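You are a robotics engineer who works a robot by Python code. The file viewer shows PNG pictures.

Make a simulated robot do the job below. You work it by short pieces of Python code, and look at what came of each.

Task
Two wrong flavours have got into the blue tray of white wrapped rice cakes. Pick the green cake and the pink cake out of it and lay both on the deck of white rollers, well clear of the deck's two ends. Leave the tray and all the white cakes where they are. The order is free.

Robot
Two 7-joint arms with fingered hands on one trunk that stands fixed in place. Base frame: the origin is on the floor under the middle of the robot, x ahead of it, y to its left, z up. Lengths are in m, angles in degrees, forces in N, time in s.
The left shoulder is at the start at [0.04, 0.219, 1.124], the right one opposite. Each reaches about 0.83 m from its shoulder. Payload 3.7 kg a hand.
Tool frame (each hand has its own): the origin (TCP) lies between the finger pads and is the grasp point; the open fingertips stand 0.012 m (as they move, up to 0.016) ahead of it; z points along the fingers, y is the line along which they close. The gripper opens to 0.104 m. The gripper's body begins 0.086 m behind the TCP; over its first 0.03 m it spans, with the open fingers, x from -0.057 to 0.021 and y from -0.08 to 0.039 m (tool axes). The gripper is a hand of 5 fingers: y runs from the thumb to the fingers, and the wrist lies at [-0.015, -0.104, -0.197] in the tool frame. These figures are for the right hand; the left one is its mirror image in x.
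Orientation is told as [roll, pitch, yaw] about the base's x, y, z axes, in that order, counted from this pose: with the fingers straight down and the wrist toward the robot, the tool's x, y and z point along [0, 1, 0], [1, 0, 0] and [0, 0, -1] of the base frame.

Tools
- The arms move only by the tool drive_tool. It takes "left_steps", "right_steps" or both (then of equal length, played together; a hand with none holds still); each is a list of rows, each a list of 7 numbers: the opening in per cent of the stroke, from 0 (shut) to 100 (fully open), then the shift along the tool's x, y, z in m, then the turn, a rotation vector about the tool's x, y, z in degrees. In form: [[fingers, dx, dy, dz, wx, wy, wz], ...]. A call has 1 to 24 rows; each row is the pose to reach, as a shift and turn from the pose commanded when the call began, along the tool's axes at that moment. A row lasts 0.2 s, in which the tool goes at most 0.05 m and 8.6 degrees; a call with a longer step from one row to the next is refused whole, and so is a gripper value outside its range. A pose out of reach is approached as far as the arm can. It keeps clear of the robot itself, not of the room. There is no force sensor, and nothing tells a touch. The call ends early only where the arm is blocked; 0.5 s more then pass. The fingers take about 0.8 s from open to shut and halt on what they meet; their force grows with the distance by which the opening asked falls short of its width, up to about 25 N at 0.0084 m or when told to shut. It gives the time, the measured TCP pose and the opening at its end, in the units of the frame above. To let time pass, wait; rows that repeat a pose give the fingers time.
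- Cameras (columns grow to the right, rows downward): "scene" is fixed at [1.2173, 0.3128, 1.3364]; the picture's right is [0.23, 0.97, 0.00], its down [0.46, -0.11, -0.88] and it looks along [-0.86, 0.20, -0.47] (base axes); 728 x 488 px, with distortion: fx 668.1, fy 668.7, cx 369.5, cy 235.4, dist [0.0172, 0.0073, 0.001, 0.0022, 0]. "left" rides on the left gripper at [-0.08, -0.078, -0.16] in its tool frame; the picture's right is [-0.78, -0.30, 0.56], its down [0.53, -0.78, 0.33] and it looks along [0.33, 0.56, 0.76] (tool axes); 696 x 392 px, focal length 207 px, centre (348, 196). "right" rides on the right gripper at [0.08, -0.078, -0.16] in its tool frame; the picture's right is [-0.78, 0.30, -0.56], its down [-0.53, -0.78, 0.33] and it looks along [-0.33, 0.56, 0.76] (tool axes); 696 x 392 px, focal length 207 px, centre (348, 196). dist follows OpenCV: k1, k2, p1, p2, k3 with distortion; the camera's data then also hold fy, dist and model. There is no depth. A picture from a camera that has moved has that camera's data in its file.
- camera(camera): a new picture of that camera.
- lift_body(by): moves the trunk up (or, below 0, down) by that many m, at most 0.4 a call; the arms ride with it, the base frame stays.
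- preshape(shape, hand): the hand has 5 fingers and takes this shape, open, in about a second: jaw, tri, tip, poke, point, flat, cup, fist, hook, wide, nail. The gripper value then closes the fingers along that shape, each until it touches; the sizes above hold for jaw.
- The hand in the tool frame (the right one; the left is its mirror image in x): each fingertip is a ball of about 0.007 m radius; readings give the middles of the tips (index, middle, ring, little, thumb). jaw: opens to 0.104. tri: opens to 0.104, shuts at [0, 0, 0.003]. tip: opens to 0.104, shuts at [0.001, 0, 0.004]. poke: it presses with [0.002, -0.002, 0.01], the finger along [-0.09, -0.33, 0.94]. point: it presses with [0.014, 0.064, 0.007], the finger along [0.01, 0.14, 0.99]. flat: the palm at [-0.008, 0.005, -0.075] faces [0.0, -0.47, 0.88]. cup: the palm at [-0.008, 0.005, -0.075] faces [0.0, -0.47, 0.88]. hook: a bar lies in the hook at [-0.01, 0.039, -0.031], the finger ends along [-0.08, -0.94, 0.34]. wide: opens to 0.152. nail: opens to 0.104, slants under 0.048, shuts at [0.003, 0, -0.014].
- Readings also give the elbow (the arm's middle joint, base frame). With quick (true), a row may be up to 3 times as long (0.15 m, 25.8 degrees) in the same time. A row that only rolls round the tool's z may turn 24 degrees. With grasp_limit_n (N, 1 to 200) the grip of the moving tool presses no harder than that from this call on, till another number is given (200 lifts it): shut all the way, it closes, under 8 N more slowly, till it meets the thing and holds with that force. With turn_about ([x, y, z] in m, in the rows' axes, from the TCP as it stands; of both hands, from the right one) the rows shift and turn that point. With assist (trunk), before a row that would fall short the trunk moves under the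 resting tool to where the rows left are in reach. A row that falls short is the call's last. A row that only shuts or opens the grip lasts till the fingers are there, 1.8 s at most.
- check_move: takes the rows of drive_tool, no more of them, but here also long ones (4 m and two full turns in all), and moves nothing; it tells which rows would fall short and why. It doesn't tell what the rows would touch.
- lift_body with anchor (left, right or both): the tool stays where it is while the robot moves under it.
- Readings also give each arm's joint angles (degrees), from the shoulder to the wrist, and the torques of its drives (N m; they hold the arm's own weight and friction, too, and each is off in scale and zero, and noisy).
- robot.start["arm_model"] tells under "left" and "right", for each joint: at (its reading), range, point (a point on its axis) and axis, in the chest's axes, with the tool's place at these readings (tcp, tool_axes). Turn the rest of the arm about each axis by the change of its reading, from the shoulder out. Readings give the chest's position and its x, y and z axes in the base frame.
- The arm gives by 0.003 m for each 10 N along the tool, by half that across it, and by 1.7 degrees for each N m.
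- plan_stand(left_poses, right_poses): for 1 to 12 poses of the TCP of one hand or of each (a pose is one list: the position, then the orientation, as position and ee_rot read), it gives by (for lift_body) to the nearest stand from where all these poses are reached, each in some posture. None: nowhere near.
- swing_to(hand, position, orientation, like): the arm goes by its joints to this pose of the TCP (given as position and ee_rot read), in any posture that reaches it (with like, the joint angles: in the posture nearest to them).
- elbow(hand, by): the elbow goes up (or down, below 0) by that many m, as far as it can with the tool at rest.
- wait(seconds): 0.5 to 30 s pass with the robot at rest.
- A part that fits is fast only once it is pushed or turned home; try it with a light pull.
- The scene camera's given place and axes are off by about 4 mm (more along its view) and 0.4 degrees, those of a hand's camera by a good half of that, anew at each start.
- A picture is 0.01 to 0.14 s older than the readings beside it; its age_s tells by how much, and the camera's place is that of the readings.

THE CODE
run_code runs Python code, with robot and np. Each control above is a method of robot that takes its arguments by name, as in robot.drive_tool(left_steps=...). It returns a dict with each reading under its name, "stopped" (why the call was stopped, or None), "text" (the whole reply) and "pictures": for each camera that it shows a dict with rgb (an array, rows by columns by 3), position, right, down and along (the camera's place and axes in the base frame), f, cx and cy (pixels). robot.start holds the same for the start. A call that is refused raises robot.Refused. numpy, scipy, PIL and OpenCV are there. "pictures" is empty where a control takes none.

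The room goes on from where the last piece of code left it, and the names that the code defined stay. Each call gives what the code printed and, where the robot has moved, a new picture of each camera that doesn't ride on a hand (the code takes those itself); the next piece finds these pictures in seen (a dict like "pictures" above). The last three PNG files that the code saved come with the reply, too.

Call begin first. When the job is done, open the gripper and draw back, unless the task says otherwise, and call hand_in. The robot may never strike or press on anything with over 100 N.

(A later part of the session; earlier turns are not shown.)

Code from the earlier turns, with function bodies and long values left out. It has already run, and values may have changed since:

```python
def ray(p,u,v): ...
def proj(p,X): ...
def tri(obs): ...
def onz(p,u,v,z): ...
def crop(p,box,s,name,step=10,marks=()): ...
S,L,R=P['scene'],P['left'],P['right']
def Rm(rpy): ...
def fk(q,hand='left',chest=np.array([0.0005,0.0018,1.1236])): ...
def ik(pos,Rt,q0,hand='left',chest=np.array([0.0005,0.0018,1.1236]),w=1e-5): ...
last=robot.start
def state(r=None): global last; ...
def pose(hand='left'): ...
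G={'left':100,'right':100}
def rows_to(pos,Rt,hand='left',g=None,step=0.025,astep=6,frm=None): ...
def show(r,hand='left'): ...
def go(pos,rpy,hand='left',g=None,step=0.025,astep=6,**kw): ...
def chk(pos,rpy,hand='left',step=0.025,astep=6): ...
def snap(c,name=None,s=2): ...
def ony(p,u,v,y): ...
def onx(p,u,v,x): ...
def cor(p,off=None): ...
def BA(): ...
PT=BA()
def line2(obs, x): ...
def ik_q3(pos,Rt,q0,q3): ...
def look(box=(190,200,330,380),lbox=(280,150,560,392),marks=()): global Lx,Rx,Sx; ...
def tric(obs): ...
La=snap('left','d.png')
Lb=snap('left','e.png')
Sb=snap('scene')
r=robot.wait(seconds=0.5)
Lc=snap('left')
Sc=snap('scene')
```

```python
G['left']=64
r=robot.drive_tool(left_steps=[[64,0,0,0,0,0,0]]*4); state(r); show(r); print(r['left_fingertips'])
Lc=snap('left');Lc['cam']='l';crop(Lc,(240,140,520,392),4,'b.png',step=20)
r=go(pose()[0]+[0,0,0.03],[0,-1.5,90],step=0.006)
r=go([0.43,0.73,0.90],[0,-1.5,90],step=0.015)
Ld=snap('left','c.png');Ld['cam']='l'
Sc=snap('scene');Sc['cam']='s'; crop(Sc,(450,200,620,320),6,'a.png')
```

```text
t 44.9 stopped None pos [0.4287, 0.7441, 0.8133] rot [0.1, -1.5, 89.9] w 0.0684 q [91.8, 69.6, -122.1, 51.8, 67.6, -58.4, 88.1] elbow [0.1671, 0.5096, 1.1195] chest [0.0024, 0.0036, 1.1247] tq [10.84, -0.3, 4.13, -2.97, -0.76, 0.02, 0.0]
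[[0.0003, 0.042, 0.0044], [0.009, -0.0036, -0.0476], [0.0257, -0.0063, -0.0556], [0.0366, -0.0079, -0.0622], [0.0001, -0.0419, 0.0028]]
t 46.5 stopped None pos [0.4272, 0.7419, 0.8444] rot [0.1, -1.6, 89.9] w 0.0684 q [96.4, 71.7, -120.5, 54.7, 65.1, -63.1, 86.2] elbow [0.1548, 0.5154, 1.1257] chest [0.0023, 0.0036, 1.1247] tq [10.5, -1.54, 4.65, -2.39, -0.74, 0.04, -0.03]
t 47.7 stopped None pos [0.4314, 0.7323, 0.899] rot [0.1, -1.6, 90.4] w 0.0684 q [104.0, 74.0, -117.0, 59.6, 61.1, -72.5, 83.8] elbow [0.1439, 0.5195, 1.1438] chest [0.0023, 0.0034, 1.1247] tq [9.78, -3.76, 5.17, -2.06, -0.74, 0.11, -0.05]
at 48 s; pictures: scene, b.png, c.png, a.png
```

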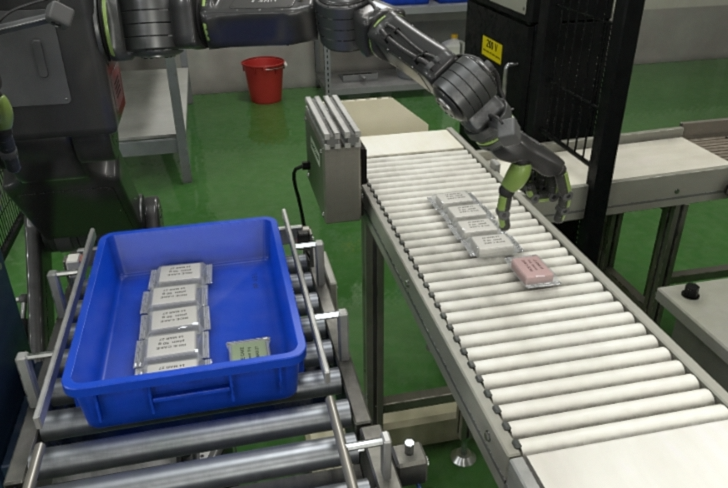

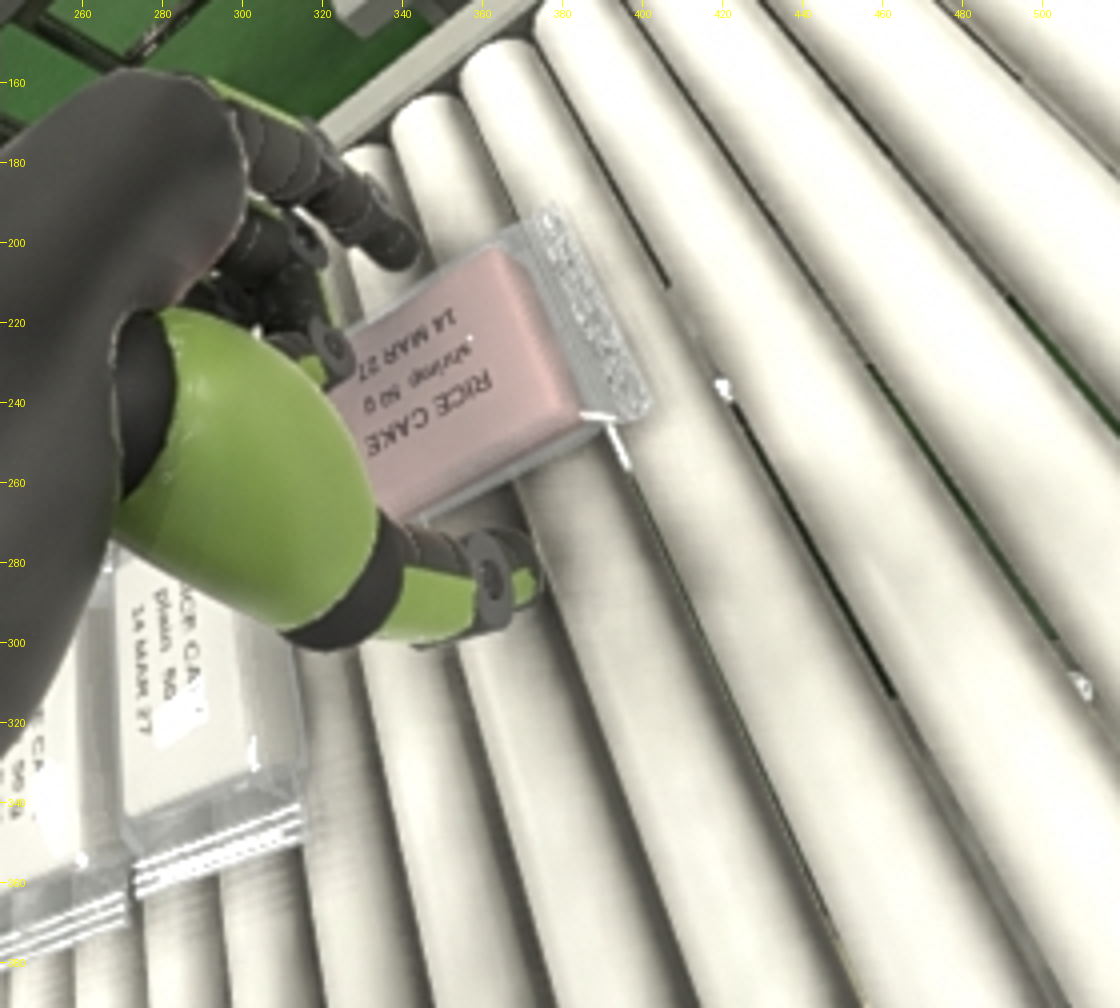

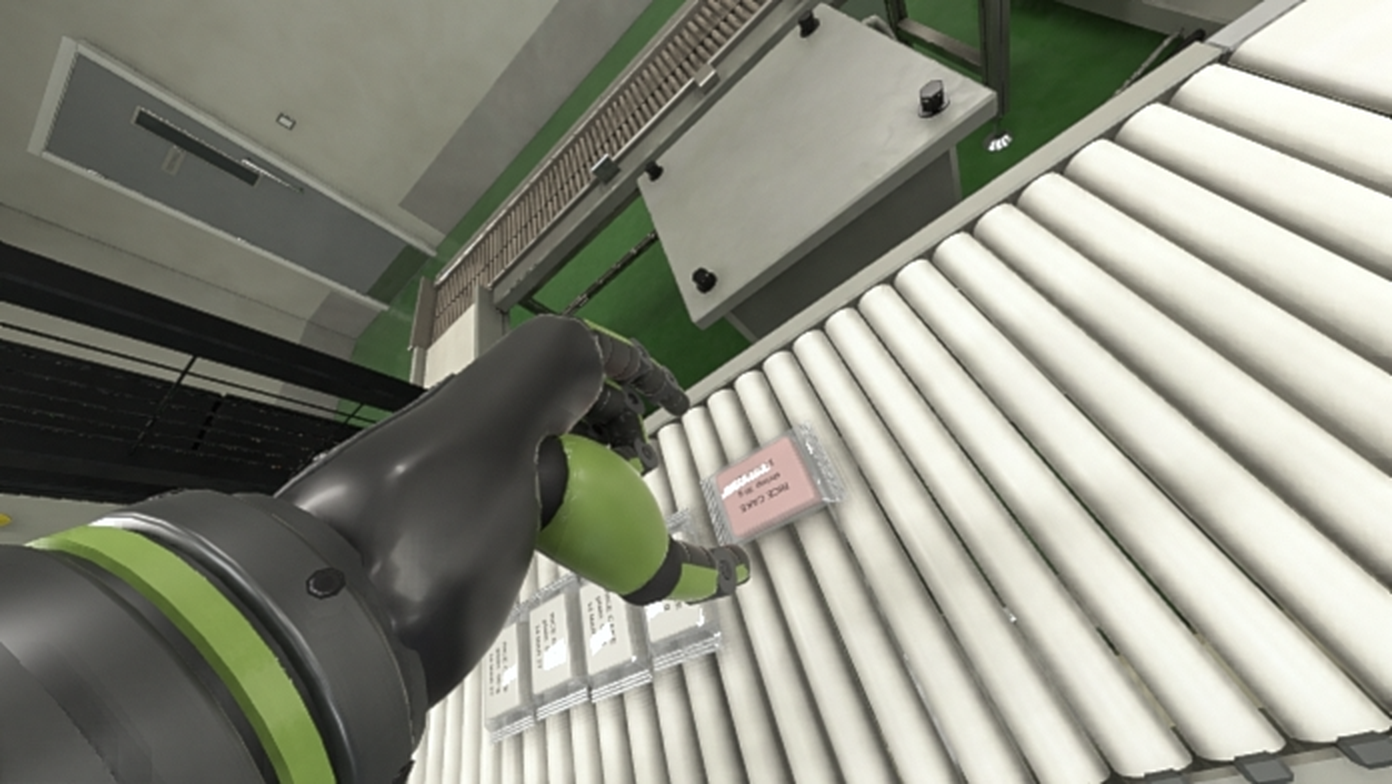

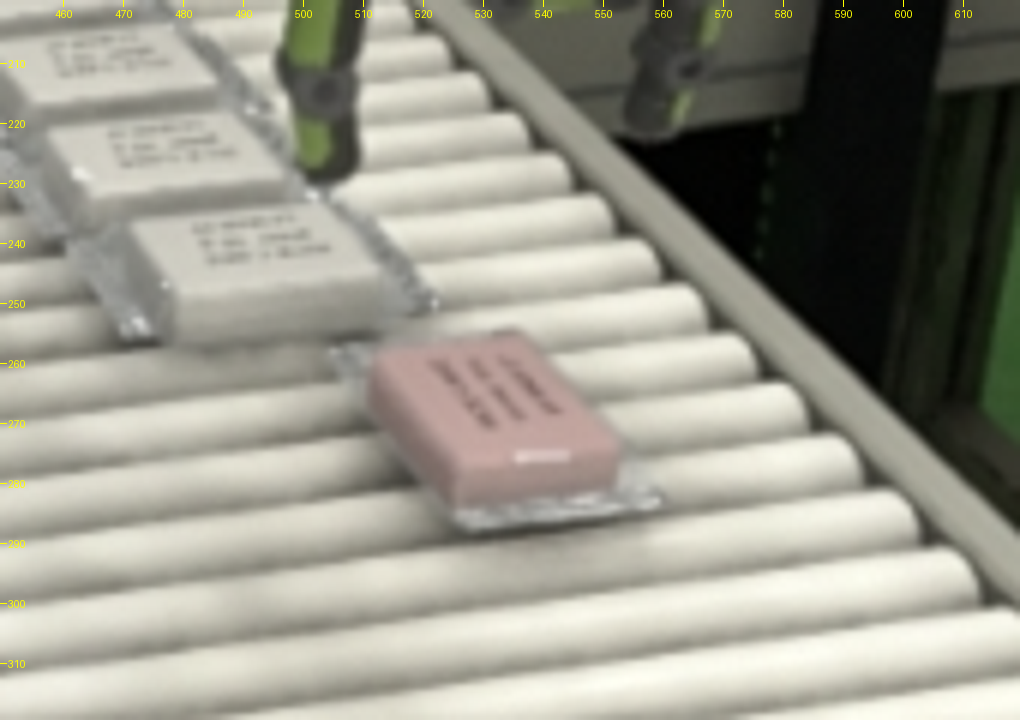

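```python
r=go([0.47,0.58,0.94],[0,-1.5,90],step=0.025,g=53)
chk([0.565,0.33,0.94],[0,-1.5,90])
r=go([0.565,0.33,0.94],[0,-1.5,90],step=0.025)
r=go([0.565,0.313,0.90],[0,-1.5,90],step=0.01)
r=robot.wait(seconds=0.5); state(r); show(r); print(r['left_fingertips'])
GM=[np.r_[PT[k][:2],0.833] for k in ('g00','g01','g10','g11')]
look(box=(190,240,330,400),marks=GM)
```

```text
t 49.7 stopped None pos [0.47, 0.5775, 0.9401] rot [0.0, -1.6, 89.8] w 0.0542 q [107.4, 69.8, -111.8, 83.9, 58.9, -94.0, 102.9] elbow [0.1615, 0.5093, 1.1588] chest [0.0018, 0.0015, 1.1286] tq [11.17, -3.13, 6.21, -1.44, -0.77, -0.09, -0.05]
every row is in reach
left fingertips at the last pose, as now bent (base frame): [[0.564, 0.366, 0.937], [0.555, 0.326, 0.988], [0.539, 0.323, 0.996], [0.528, 0.322, 1.002], [0.564, 0.297, 0.936]]
t 52.3 stopped None pos [0.5647, 0.3302, 0.9399] rot [0.1, -1.5, 89.9] w 0.0542 q [103.0, 34.6, -109.7, 75.5, 72.9, -104.8, 126.3] elbow [0.3075, 0.3835, 1.1772] chest [0.0022, 0.0009, 1.1226] tq [16.72, -0.46, 5.52, -1.61, -0.81, -0.38, 0.02]
t 53.7 stopped None pos [0.565, 0.3138, 0.8988] rot [0.0, -1.4, 89.9] w 0.0542 q [98.4, 32.4, -109.5, 75.1, 71.6, -102.8, 130.1] elbow [0.3149, 0.374, 1.1579] chest [0.002, 0.0012, 1.1226] tq [17.11, -0.83, 5.47, -2.01, -0.74, -0.43, -0.02]
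t 54.2 stopped None pos [0.5649, 0.3139, 0.8992] rot [0.0, -1.4, 89.9] w 0.0542 q [98.4, 32.5, -109.5, 75.2, 71.6, -102.8, 130.1] elbow [0.3142, 0.368, 1.1592] chest [0.002, 0.0013, 1.1226] tq [17.78, -0.07, 5.41, -1.54, -0.67, -0.5, -0.01]
[[-0.0001, 0.034, 0.0044], [0.009, -0.0036, -0.0476], [0.0257, -0.0063, -0.0556], [0.0366, -0.0079, -0.0622], [0.0001, -0.0347, 0.003]]
at 54 s; pictures: scene, a.png, b.png, c.png
```

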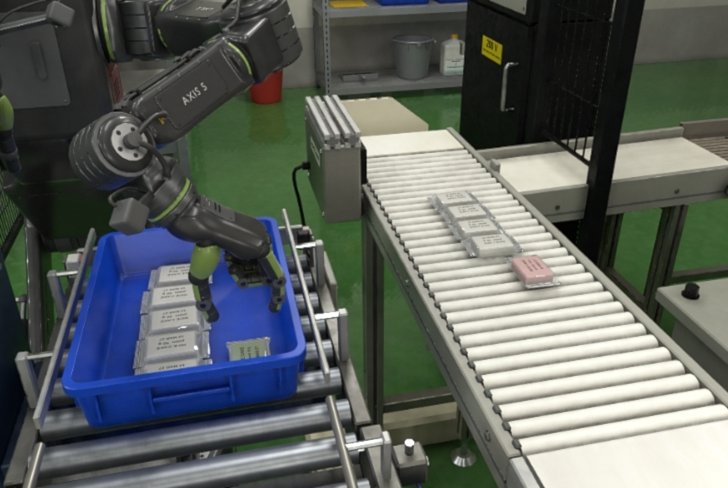

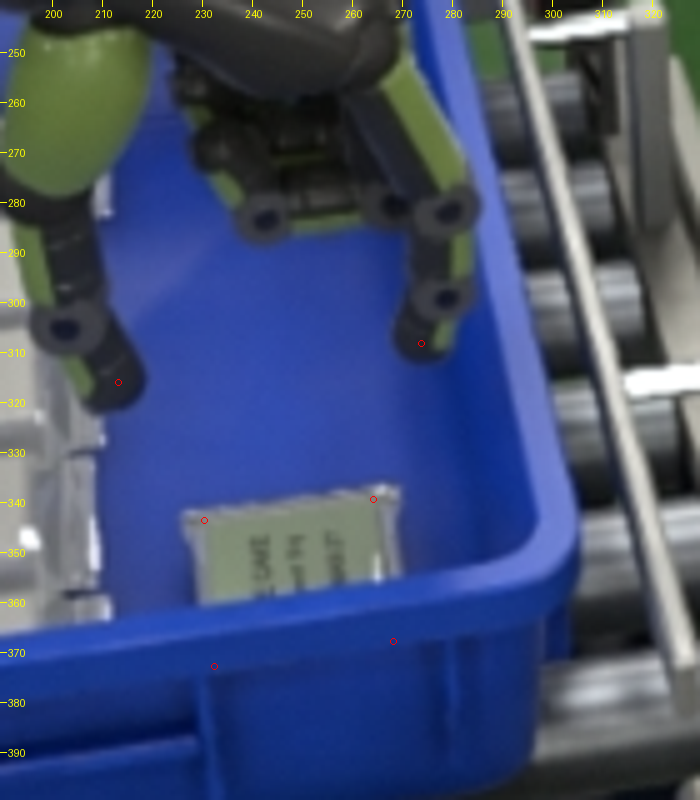

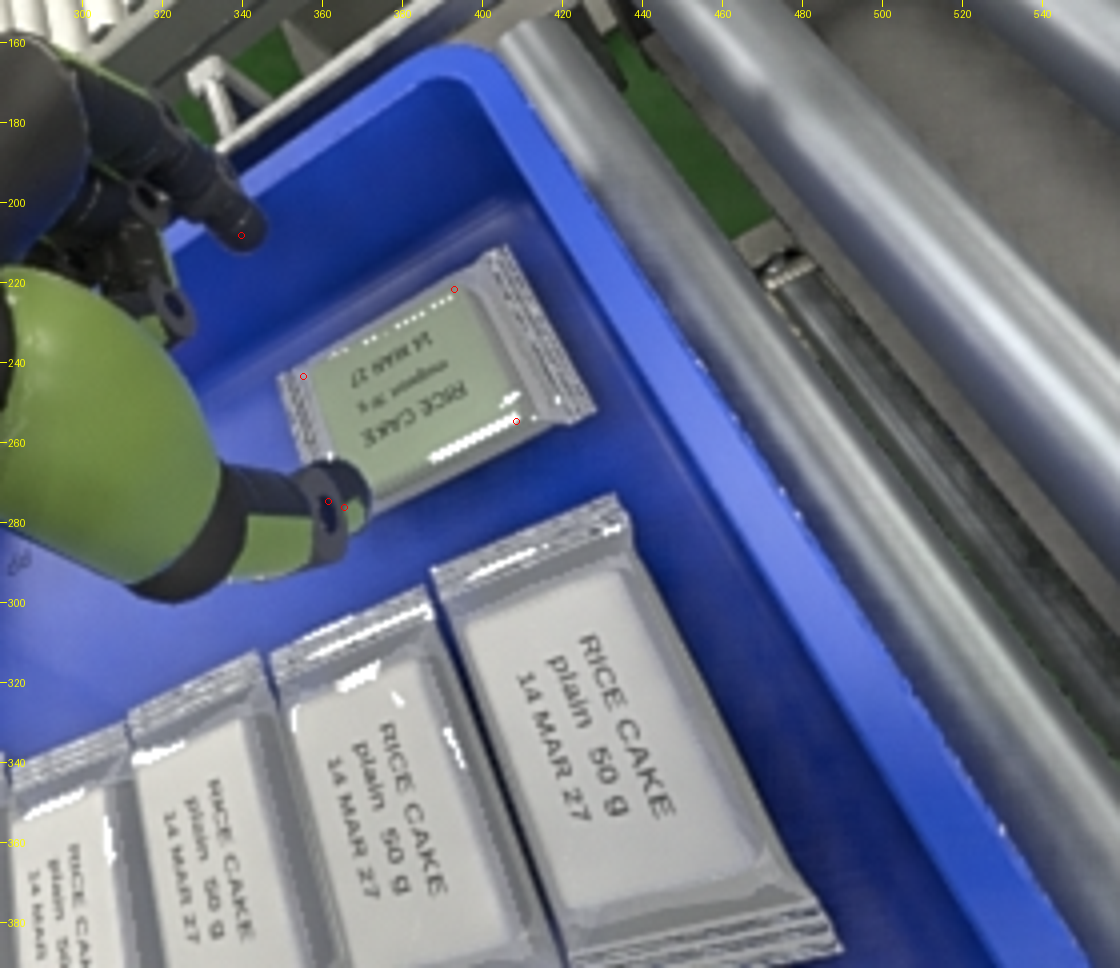

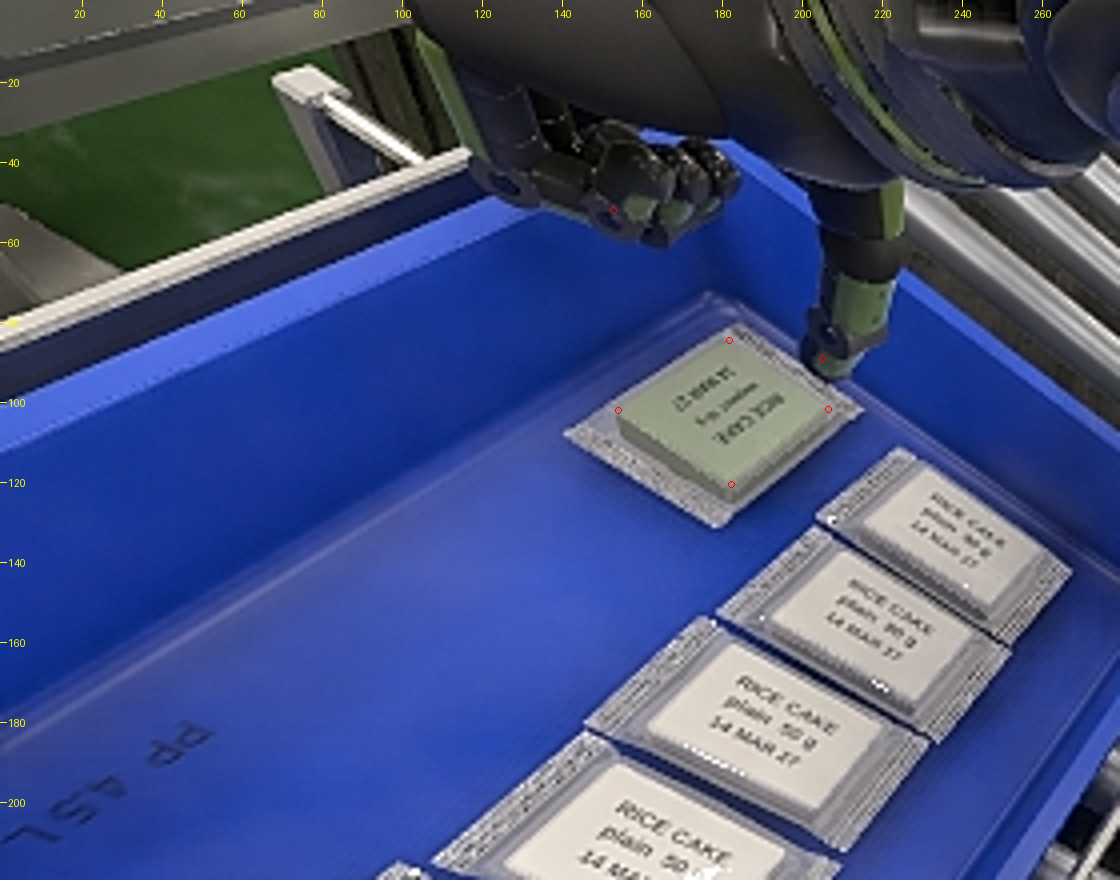

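```python
r=go([0.566,0.313,0.846],[0,-1.5,90],step=0.01)
r=robot.wait(seconds=0.5); state(r); show(r)
p=pose()[0]
if abs(p[1]-0.313)>0.0012 or abs(p[0]-0.566)>0.002:
    r=go([0.566,0.313,0.843],[0,-1.5,90]); r=robot.wait(seconds=0.5); state(r); show(r)
r=go([0.566,0.313,0.829],[0,-1.5,90],step=0.004)
r=robot.wait(seconds=0.5); state(r); show(r); print(r['left_fingertips'])
look(box=(190,240,330,400),marks=GM)
```

```text
t 56.0 stopped None pos [0.5661, 0.3143, 0.8459] rot [0.1, -1.4, 90.3] w 0.0542 q [93.8, 30.8, -112.1, 72.5, 70.7, -97.8, 132.5] elbow [0.3252, 0.3685, 1.1298] chest [0.0028, 0.0008, 1.1201] tq [17.26, -0.57, 5.44, -1.82, -0.58, -0.62, 0.04]
t 56.5 stopped None pos [0.5661, 0.3141, 0.8458] rot [0.1, -1.4, 90.3] w 0.0542 q [93.8, 30.8, -112.0, 72.5, 70.7, -97.8, 132.5] elbow [0.3252, 0.3685, 1.1298] chest [0.0029, 0.0008, 1.1201] tq [17.73, -0.41, 5.12, -1.49, -0.65, -0.52, 0.01]
t 57.7 stopped None pos [0.5655, 0.3123, 0.8305] rot [-0.2, -1.5, 90.1] w 0.0546 q [92.1, 30.5, -112.2, 72.3, 69.5, -96.5, 133.5] elbow [0.3224, 0.3618, 1.1229] chest [0.0029, 0.0009, 1.1201] tq [17.14, -0.64, 5.34, -1.6, -0.5, -0.53, -0.05]
t 58.2 stopped None pos [0.5654, 0.3121, 0.8306] rot [-0.2, -1.5, 90.1] w 0.0547 q [92.1, 30.5, -112.2, 72.3, 69.5, -96.5, 133.5] elbow [0.3224, 0.3618, 1.1229] chest [0.0029, 0.0008, 1.1201] tq [17.55, -0.3, 5.13, -1.44, -0.59, -0.48, -0.02]
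[[0.0005, 0.0348, 0.0042], [0.009, -0.0036, -0.0476], [0.0257, -0.0063, -0.0556], [0.0366, -0.0079, -0.0622], [0.0001, -0.0347, 0.003]]
at 58 s; pictures: scene, a.png, b.png, c.png
```

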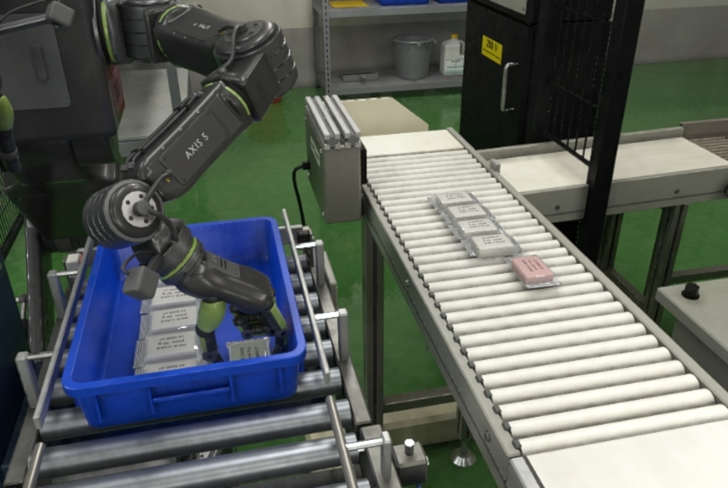

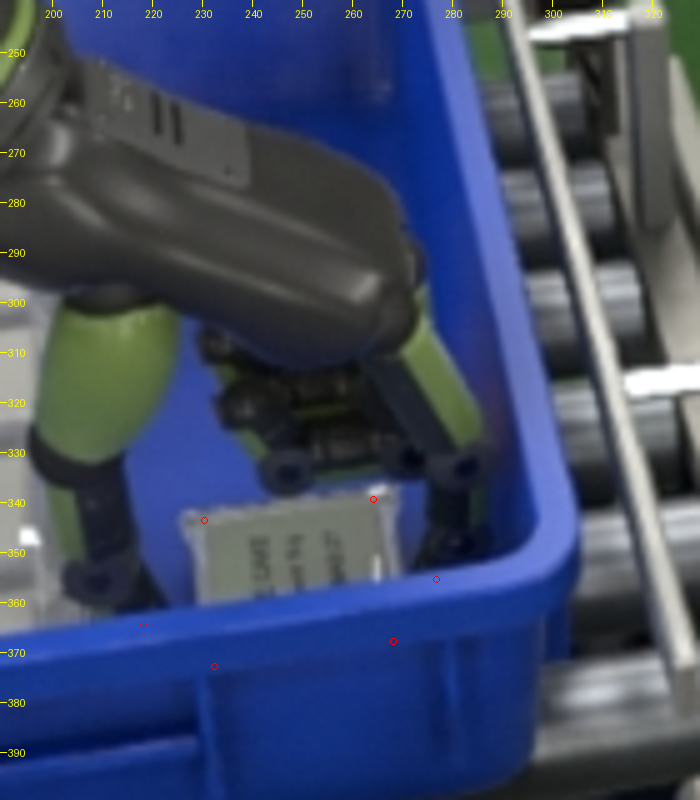

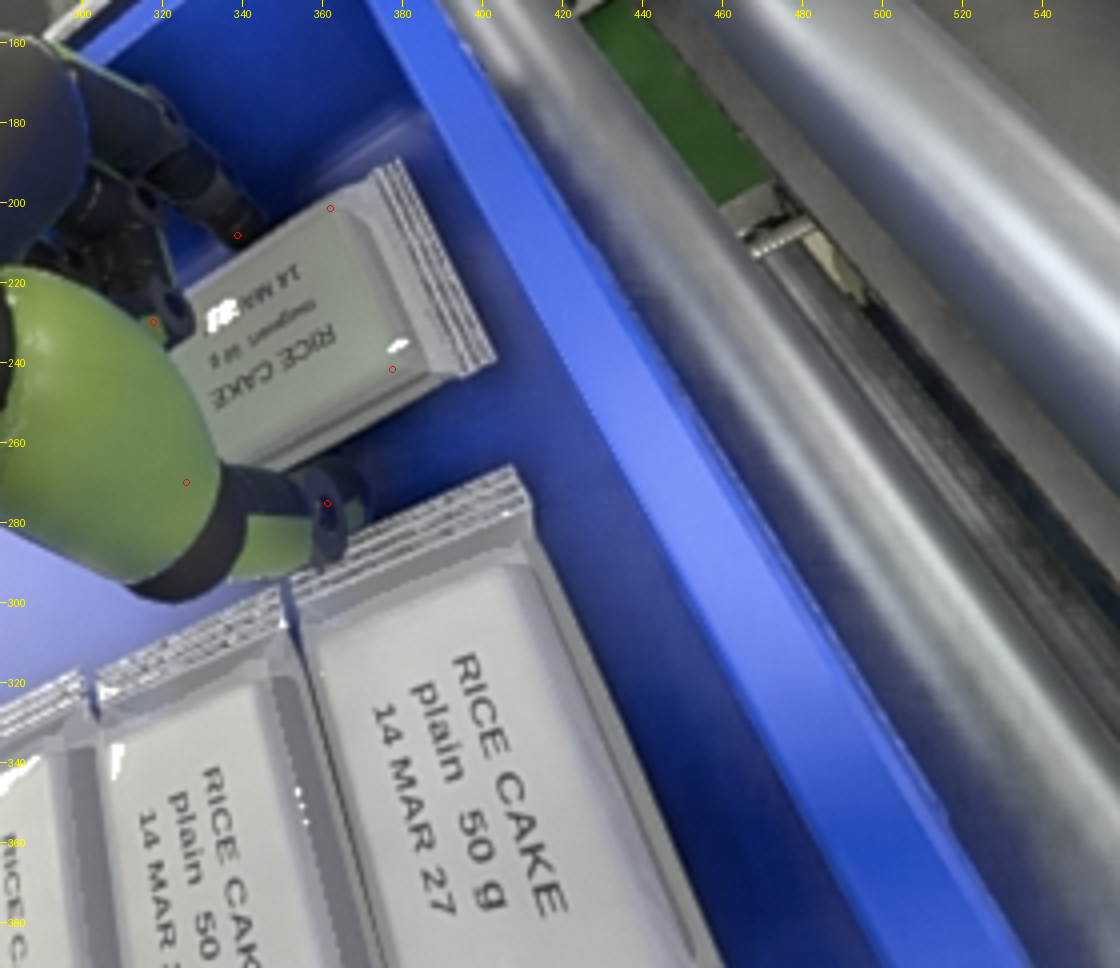

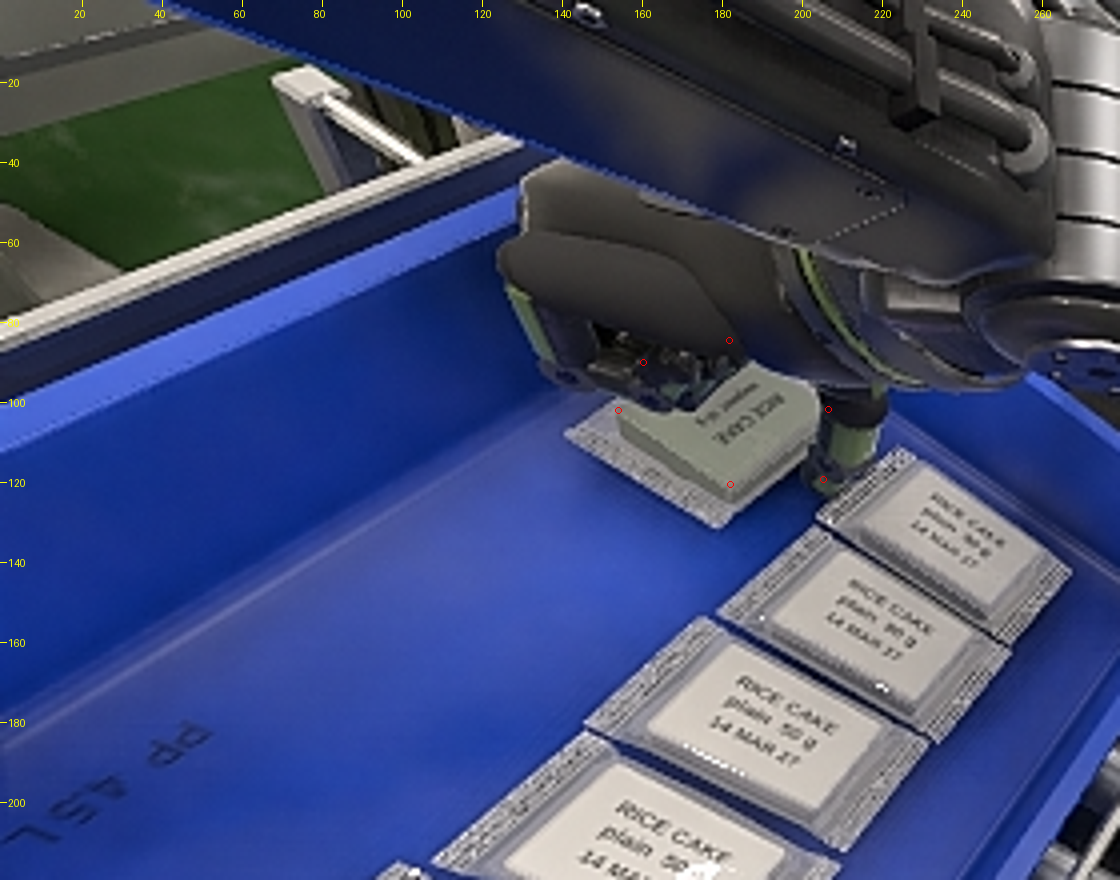

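```python
r=go(pose()[0]+[0.0005,0.0008,-0.0017],[0,-1.3,90])
r=robot.wait(seconds=0.5); state(r); show(r)
G['left']=0
r=robot.drive_tool(left_steps=[[0,0,0,0,0,0,0]]*3,grasp_limit_n=10); state(r); show(r); print(r['left_fingertips'])
r=robot.wait(seconds=1.5); state(r); show(r); print(r['left_fingertips'])
pg2=pose(); Lg=snap('left'); crop(Lg,(280,150,560,392),4,'d.png',step=20)
r=go(pose()[0]+[-0.001,0,0.02],[0,-1.5,90],step=0.003); print(r['left_fingertips'])
r=robot.wait(seconds=0.5); state(r); show(r)
look(box=(190,240,330,400))
```

```text
t 58.9 stopped None pos [0.5672, 0.3132, 0.8281] rot [-0.2, -1.5, 90.1] w 0.0546 q [91.7, 30.4, -112.2, 71.8, 69.4, -96.2, 133.3] elbow [0.322, 0.3656, 1.12] chest [0.003, 0.0008, 1.1201] tq [16.94, 0.25, 5.16, -1.58, -0.59, -0.45, -0.05]
t 59.4 stopped None pos [0.5668, 0.3126, 0.828] rot [-0.1, -1.5, 90.1] w 0.0546 q [91.7, 30.4, -112.2, 71.7, 69.4, -96.1, 133.3] elbow [0.322, 0.3656, 1.12] chest [0.0029, 0.0008, 1.1201] tq [17.69, -0.17, 5.04, -1.55, -0.66, -0.54, 0.02]
t 60.9 stopped None pos [0.5669, 0.3126, 0.828] rot [-0.1, -1.5, 90.1] w 0.048 q [91.7, 30.4, -112.2, 71.7, 69.4, -96.1, 133.3] elbow [0.322, 0.3656, 1.12] chest [0.0029, 0.0008, 1.1201] tq [17.79, 0.08, 5.15, -1.62, -0.69, -0.54, 0.0]
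[[0.0, 0.0303, 0.004], [0.0087, -0.0038, -0.056], [0.025, -0.0069, -0.0633], [0.0364, -0.0066, -0.0678], [0.0005, -0.0317, 0.0031]]
t 62.4 stopped None pos [0.5669, 0.3126, 0.828] rot [-0.1, -1.5, 90.1] w 0.0481 q [91.7, 30.4, -112.2, 71.7, 69.4, -96.1, 133.3] elbow [0.322, 0.3656, 1.12] chest [0.0029, 0.0008, 1.1201] tq [17.7, -0.05, 5.09, -1.59, -0.7, -0.55, 0.01]
[[0.0, 0.0303, 0.004], [0.0085, -0.0021, -0.0591], [0.025, -0.004, -0.0663], [0.0376, -0.0052, -0.0702], [0.0005, -0.0317, 0.0031]]
t 64.2 stopped None pos [0.5666, 0.3137, 0.8492] rot [-0.1, -1.5, 90.0] w 0.0479 q [93.7, 31.2, -111.2, 73.2, 69.9, -98.3, 132.5] elbow [0.325, 0.3669, 1.1297] chest [0.0029, 0.0009, 1.1201] tq [18.02, 0.24, 5.5, -1.3, -0.64, -0.63, -0.04]
[[0.0, 0.0303, 0.004], [0.0085, -0.0021, -0.0591], [0.025, -0.004, -0.0663], [0.0376, -0.0052, -0.0702], [0.0005, -0.0317, 0.0031]]
t 64.7 stopped None pos [0.5666, 0.3138, 0.8493] rot [-0.1, -1.5, 90.1] w 0.0479 q [93.7, 31.2, -111.2, 73.2, 69.9, -98.3, 132.5] elbow [0.3197, 0.3663, 1.1309] chest [0.0029, 0.0009, 1.1201] tq [17.49, -0.09, 5.3, -1.63, -0.71, -0.54, 0.0]
at 65 s; pictures: scene, a.png, b.png, c.png
```

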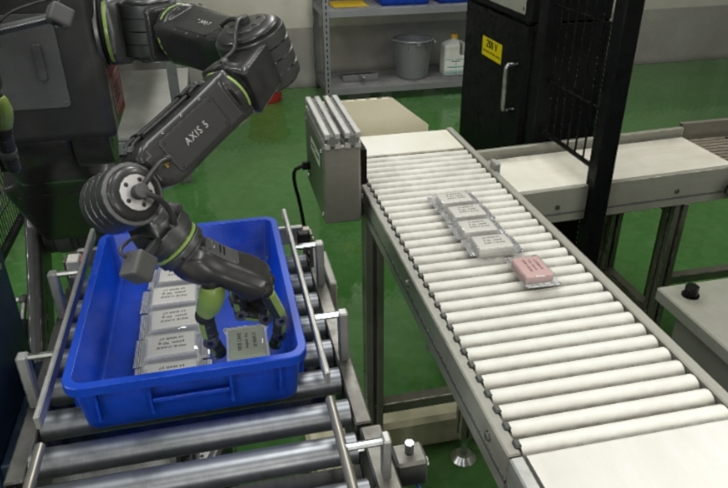

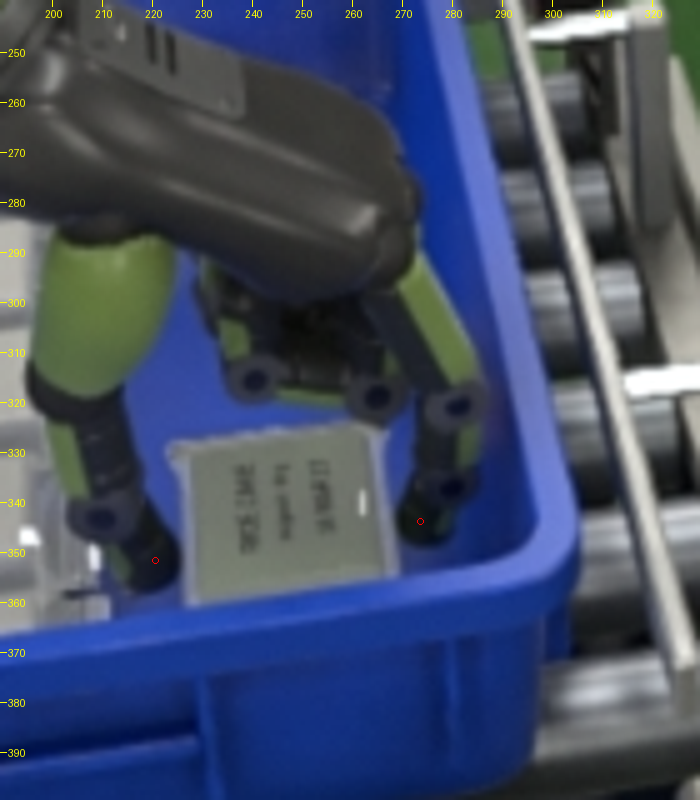

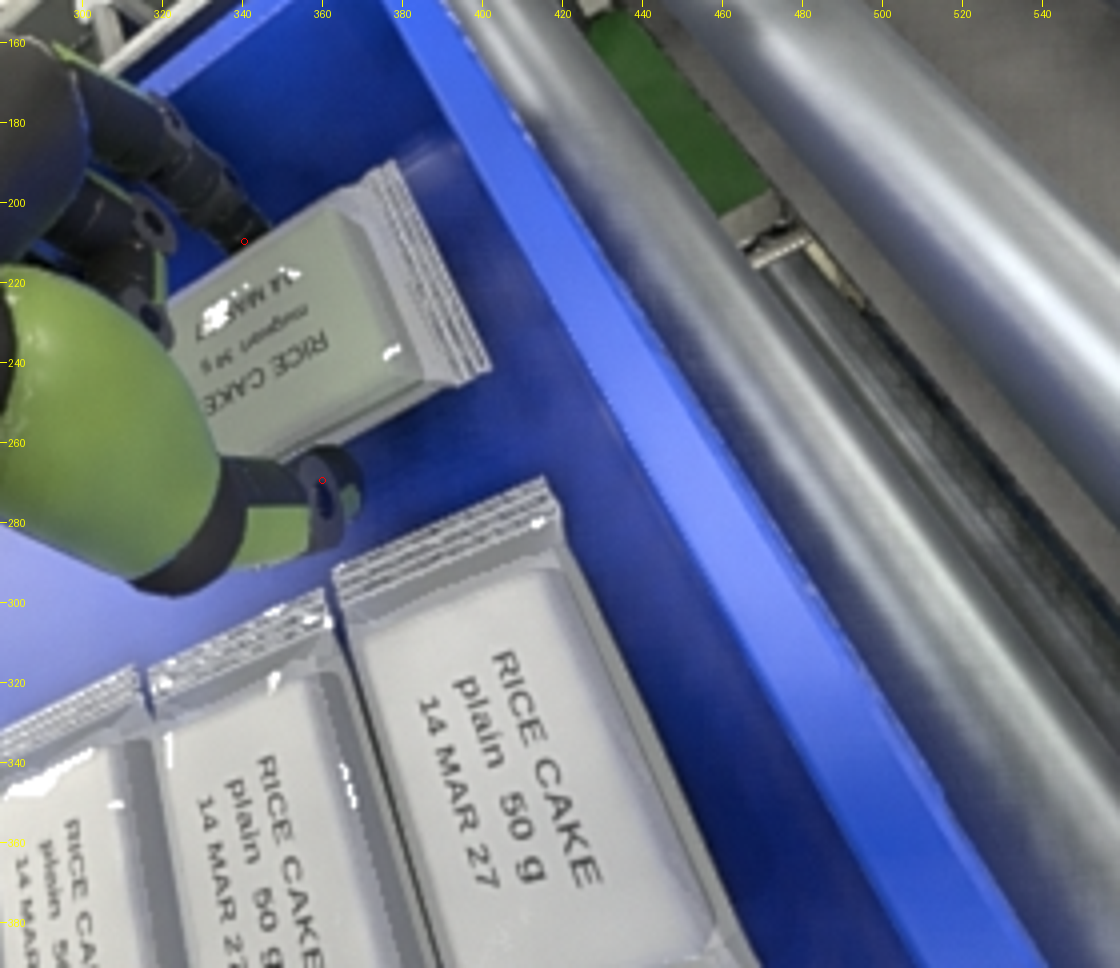

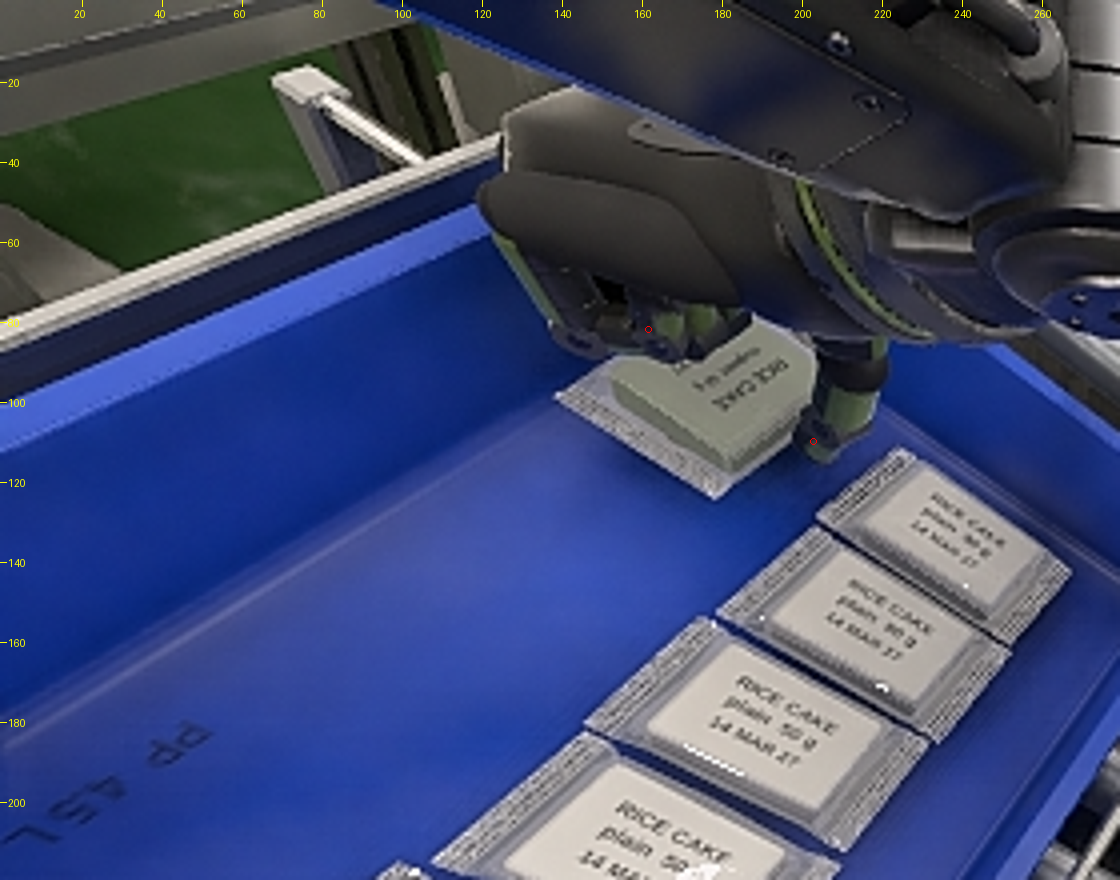

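```python
r=go([0.555,0.312,0.915],[0,-1.5,90],step=0.01)
r=go([0.535,0.35,0.937],[0,-1.5,90],step=0.012)
assert last['left_gripper_width']>0.045
chk([0.44,0.62,0.935],[0,-1.5,90])
r=go([0.44,0.62,0.935],[0,-1.5,90],step=0.018)
r=go([0.429,0.662,0.87],[0,-1.5,90],step=0.012)
r=go([0.429,0.662,0.828],[0,-1.5,90],step=0.007)
r=robot.wait(seconds=0.5); state(r); show(r)
Lc=snap('left');Lc['cam']='l';crop(Lc,(240,120,520,392),4,'b.png',step=20)
Sc=snap('scene');Sc['cam']='s'; crop(Sc,(410,200,590,320),6,'a.png')
```

```text
t 66.4 stopped None pos [0.5533, 0.3123, 0.9149] rot [0.1, -1.4, 89.6] w 0.0479 q [101.0, 33.9, -109.7, 79.0, 73.2, -104.8, 131.1] elbow [0.3107, 0.3795, 1.1651] chest [0.0031, 0.0019, 1.1183] tq [17.8, -1.0, 5.92, -2.03, -0.63, -0.62, -0.04]
t 67.6 stopped None pos [0.5359, 0.349, 0.9359] rot [0.0, -1.3, 90.1] w 0.0477 q [104.0, 40.8, -109.3, 84.3, 72.3, -106.4, 128.8] elbow [0.2862, 0.4118, 1.1766] chest [0.0029, 0.0024, 1.1183] tq [16.37, -1.93, 5.96, -1.99, -0.63, -0.59, -0.03]
every row is in reach
left fingertips at the last pose, as now bent (base frame): [[0.441, 0.651, 0.934], [0.432, 0.617, 0.996], [0.416, 0.614, 1.003], [0.404, 0.613, 1.007], [0.441, 0.588, 0.933]]
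t 71.4 stopped None pos [0.4413, 0.6192, 0.937] rot [0.1, -1.7, 90.1] w 0.0477 q [112.7, 75.7, -115.6, 83.9, 57.3, -92.0, 97.2] elbow [0.1311, 0.522, 1.1492] chest [0.0024, 0.0033, 1.1172] tq [9.89, -5.52, 6.23, -0.8, -1.02, -0.19, 0.06]
t 73.2 stopped None pos [0.4277, 0.6638, 0.8699] rot [0.1, -1.7, 90.1] w 0.0477 q [103.8, 77.3, -118.1, 77.5, 56.6, -78.7, 97.8] elbow [0.1284, 0.5245, 1.1342] chest [0.0027, 0.0022, 1.1211] tq [9.34, -3.8, 6.13, -1.76, -0.89, -0.01, 0.02]
t 74.9 stopped None pos [0.4289, 0.662, 0.8283] rot [-0.3, -1.3, 89.7] w 0.0477 q [97.6, 75.5, -118.9, 75.7, 56.8, -72.7, 101.8] elbow [0.1364, 0.5226, 1.1259] chest [0.0028, 0.0021, 1.1211] tq [10.2, -1.59, 5.87, -1.76, -0.87, -0.09, -0.01]
t 75.4 stopped None pos [0.429, 0.6622, 0.8282] rot [-0.3, -1.3, 89.7] w 0.0477 q [97.5, 75.5, -118.9, 75.6, 56.8, -72.6, 101.8] elbow [0.1364, 0.5226, 1.1259] chest [0.0028, 0.0021, 1.1211] tq [10.06, -2.13, 5.81, -1.61, -0.88, -0.18, 0.0]
at 75 s; pictures: scene, b.png, a.png
```

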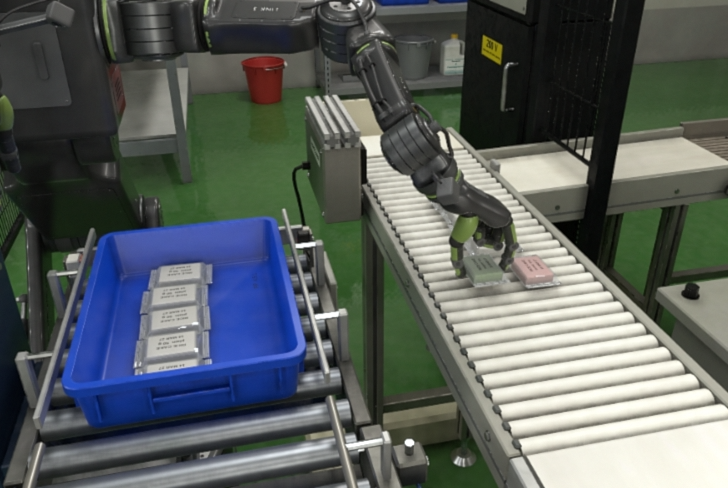

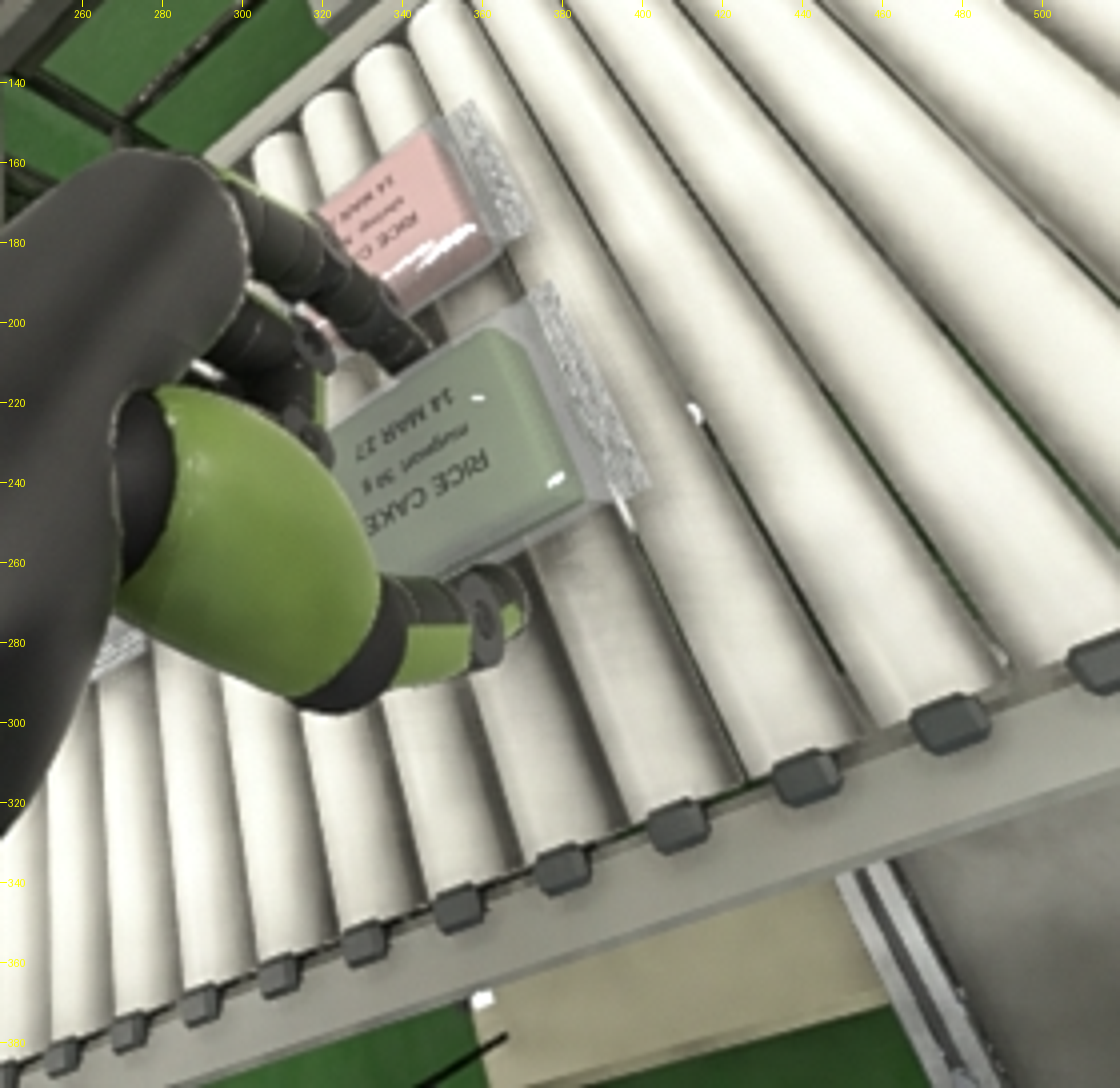

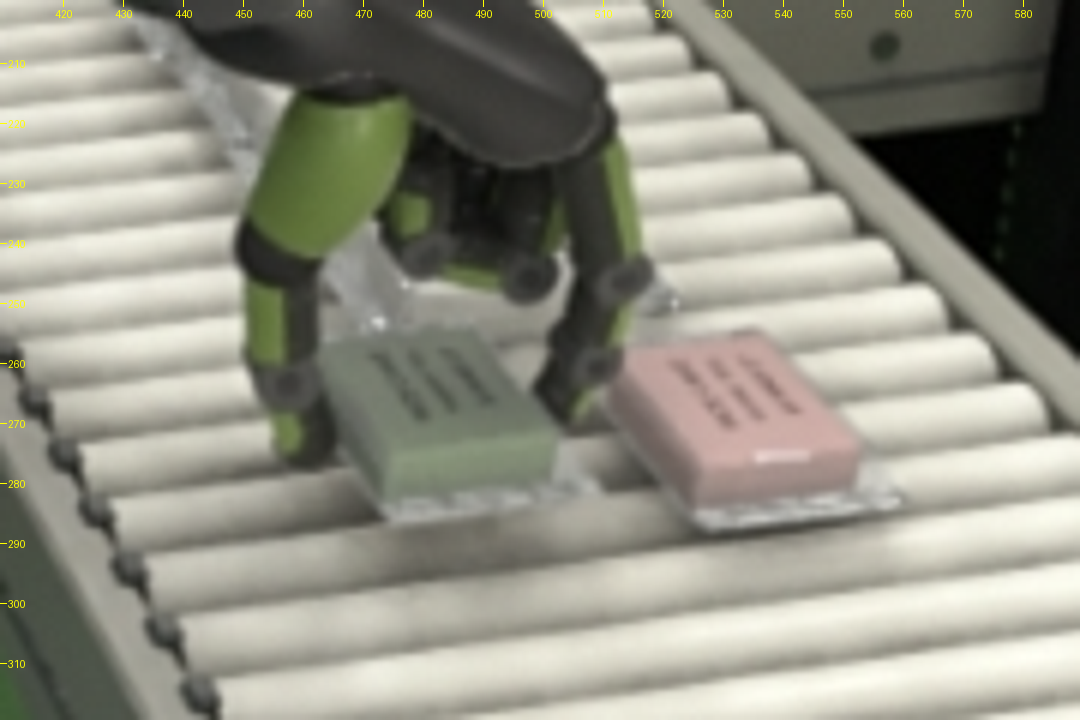

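```python
r=go([0.429,0.662,0.8148],[0,-1.5,90],step=0.002)
r=robot.wait(seconds=0.5); state(r); show(r)
if pose()[0][2]>0.8155:
    r=go([0.429,0.662,0.8143],[0,-1.5,90],step=0.002); r=robot.wait(seconds=0.5); state(r); show(r)
G['left']=58
r=robot.drive_tool(left_steps=[[58,0,0,0,0,0,0]]*4); state(r); show(r); print(r['left_fingertips'])
Lc=snap('left');Lc['cam']='l';crop(Lc,(240,120,520,392),4,'b.png',step=20)
r=go(pose()[0]+[0,0,0.03],[0,-1.5,90],step=0.005)
r=go([0.43,0.66,0.93],[0,-1.5,90],step=0.015)
Ld=snap('left','c.png');Ld['cam']='l'
Sc=snap('scene');Sc['cam']='s'; crop(Sc,(410,200,590,320),6,'a.png')
```

```text
t 77.0 stopped None pos [0.429, 0.6611, 0.8148] rot [0.1, -1.4, 90.0] w 0.0477 q [95.4, 74.4, -119.2, 74.4, 57.2, -71.2, 103.0] elbow [0.1394, 0.5212, 1.1171] chest [0.0027, 0.0021, 1.1211] tq [10.15, -1.73, 5.58, -1.64, -0.93, -0.14, 0.04]
t 77.5 stopped None pos [0.4291, 0.6609, 0.8149] rot [0.1, -1.4, 90.0] w 0.0477 q [95.4, 74.4, -119.2, 74.4, 57.2, -71.3, 103.0] elbow [0.1394, 0.5212, 1.1171] chest [0.0028, 0.0021, 1.1211] tq [10.76, -1.3, 5.68, -1.79, -0.84, -0.2, -0.01]
t 79.1 stopped None pos [0.4291, 0.6609, 0.8152] rot [0.1, -1.4, 90.0] w 0.0617 q [95.4, 74.4, -119.2, 74.4, 57.2, -71.3, 103.0] elbow [0.1394, 0.5212, 1.1171] chest [0.0027, 0.002, 1.1211] tq [10.08, -1.25, 5.53, -1.7, -0.81, -0.17, 0.0]
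[[0.0004, 0.0377, 0.003], [0.009, -0.0031, -0.0477], [0.0249, -0.0078, -0.0568], [0.0374, -0.0082, -0.0625], [-0.0006, -0.0388, 0.0035]]
t 81.0 stopped None pos [0.4297, 0.6618, 0.8428] rot [0.1, -1.4, 90.0] w 0.0617 q [98.6, 76.0, -116.9, 76.2, 56.7, -75.6, 100.1] elbow [0.1366, 0.5241, 1.1271] chest [0.0027, 0.002, 1.1211] tq [10.47, -1.42, 5.89, -1.34, -0.86, -0.18, -0.05]
t 82.6 stopped None pos [0.4299, 0.6582, 0.9319] rot [0.0, -1.8, 89.9] w 0.0617 q [107.2, 78.4, -110.8, 79.2, 55.1, -87.5, 92.1] elbow [0.1185, 0.5261, 1.1438] chest [0.0019, 0.0034, 1.1249] tq [9.47, -4.5, 6.23, -1.22, -0.85, -0.03, -0.02]
at 83 s; pictures: scene, b.png, c.png, a.png
```

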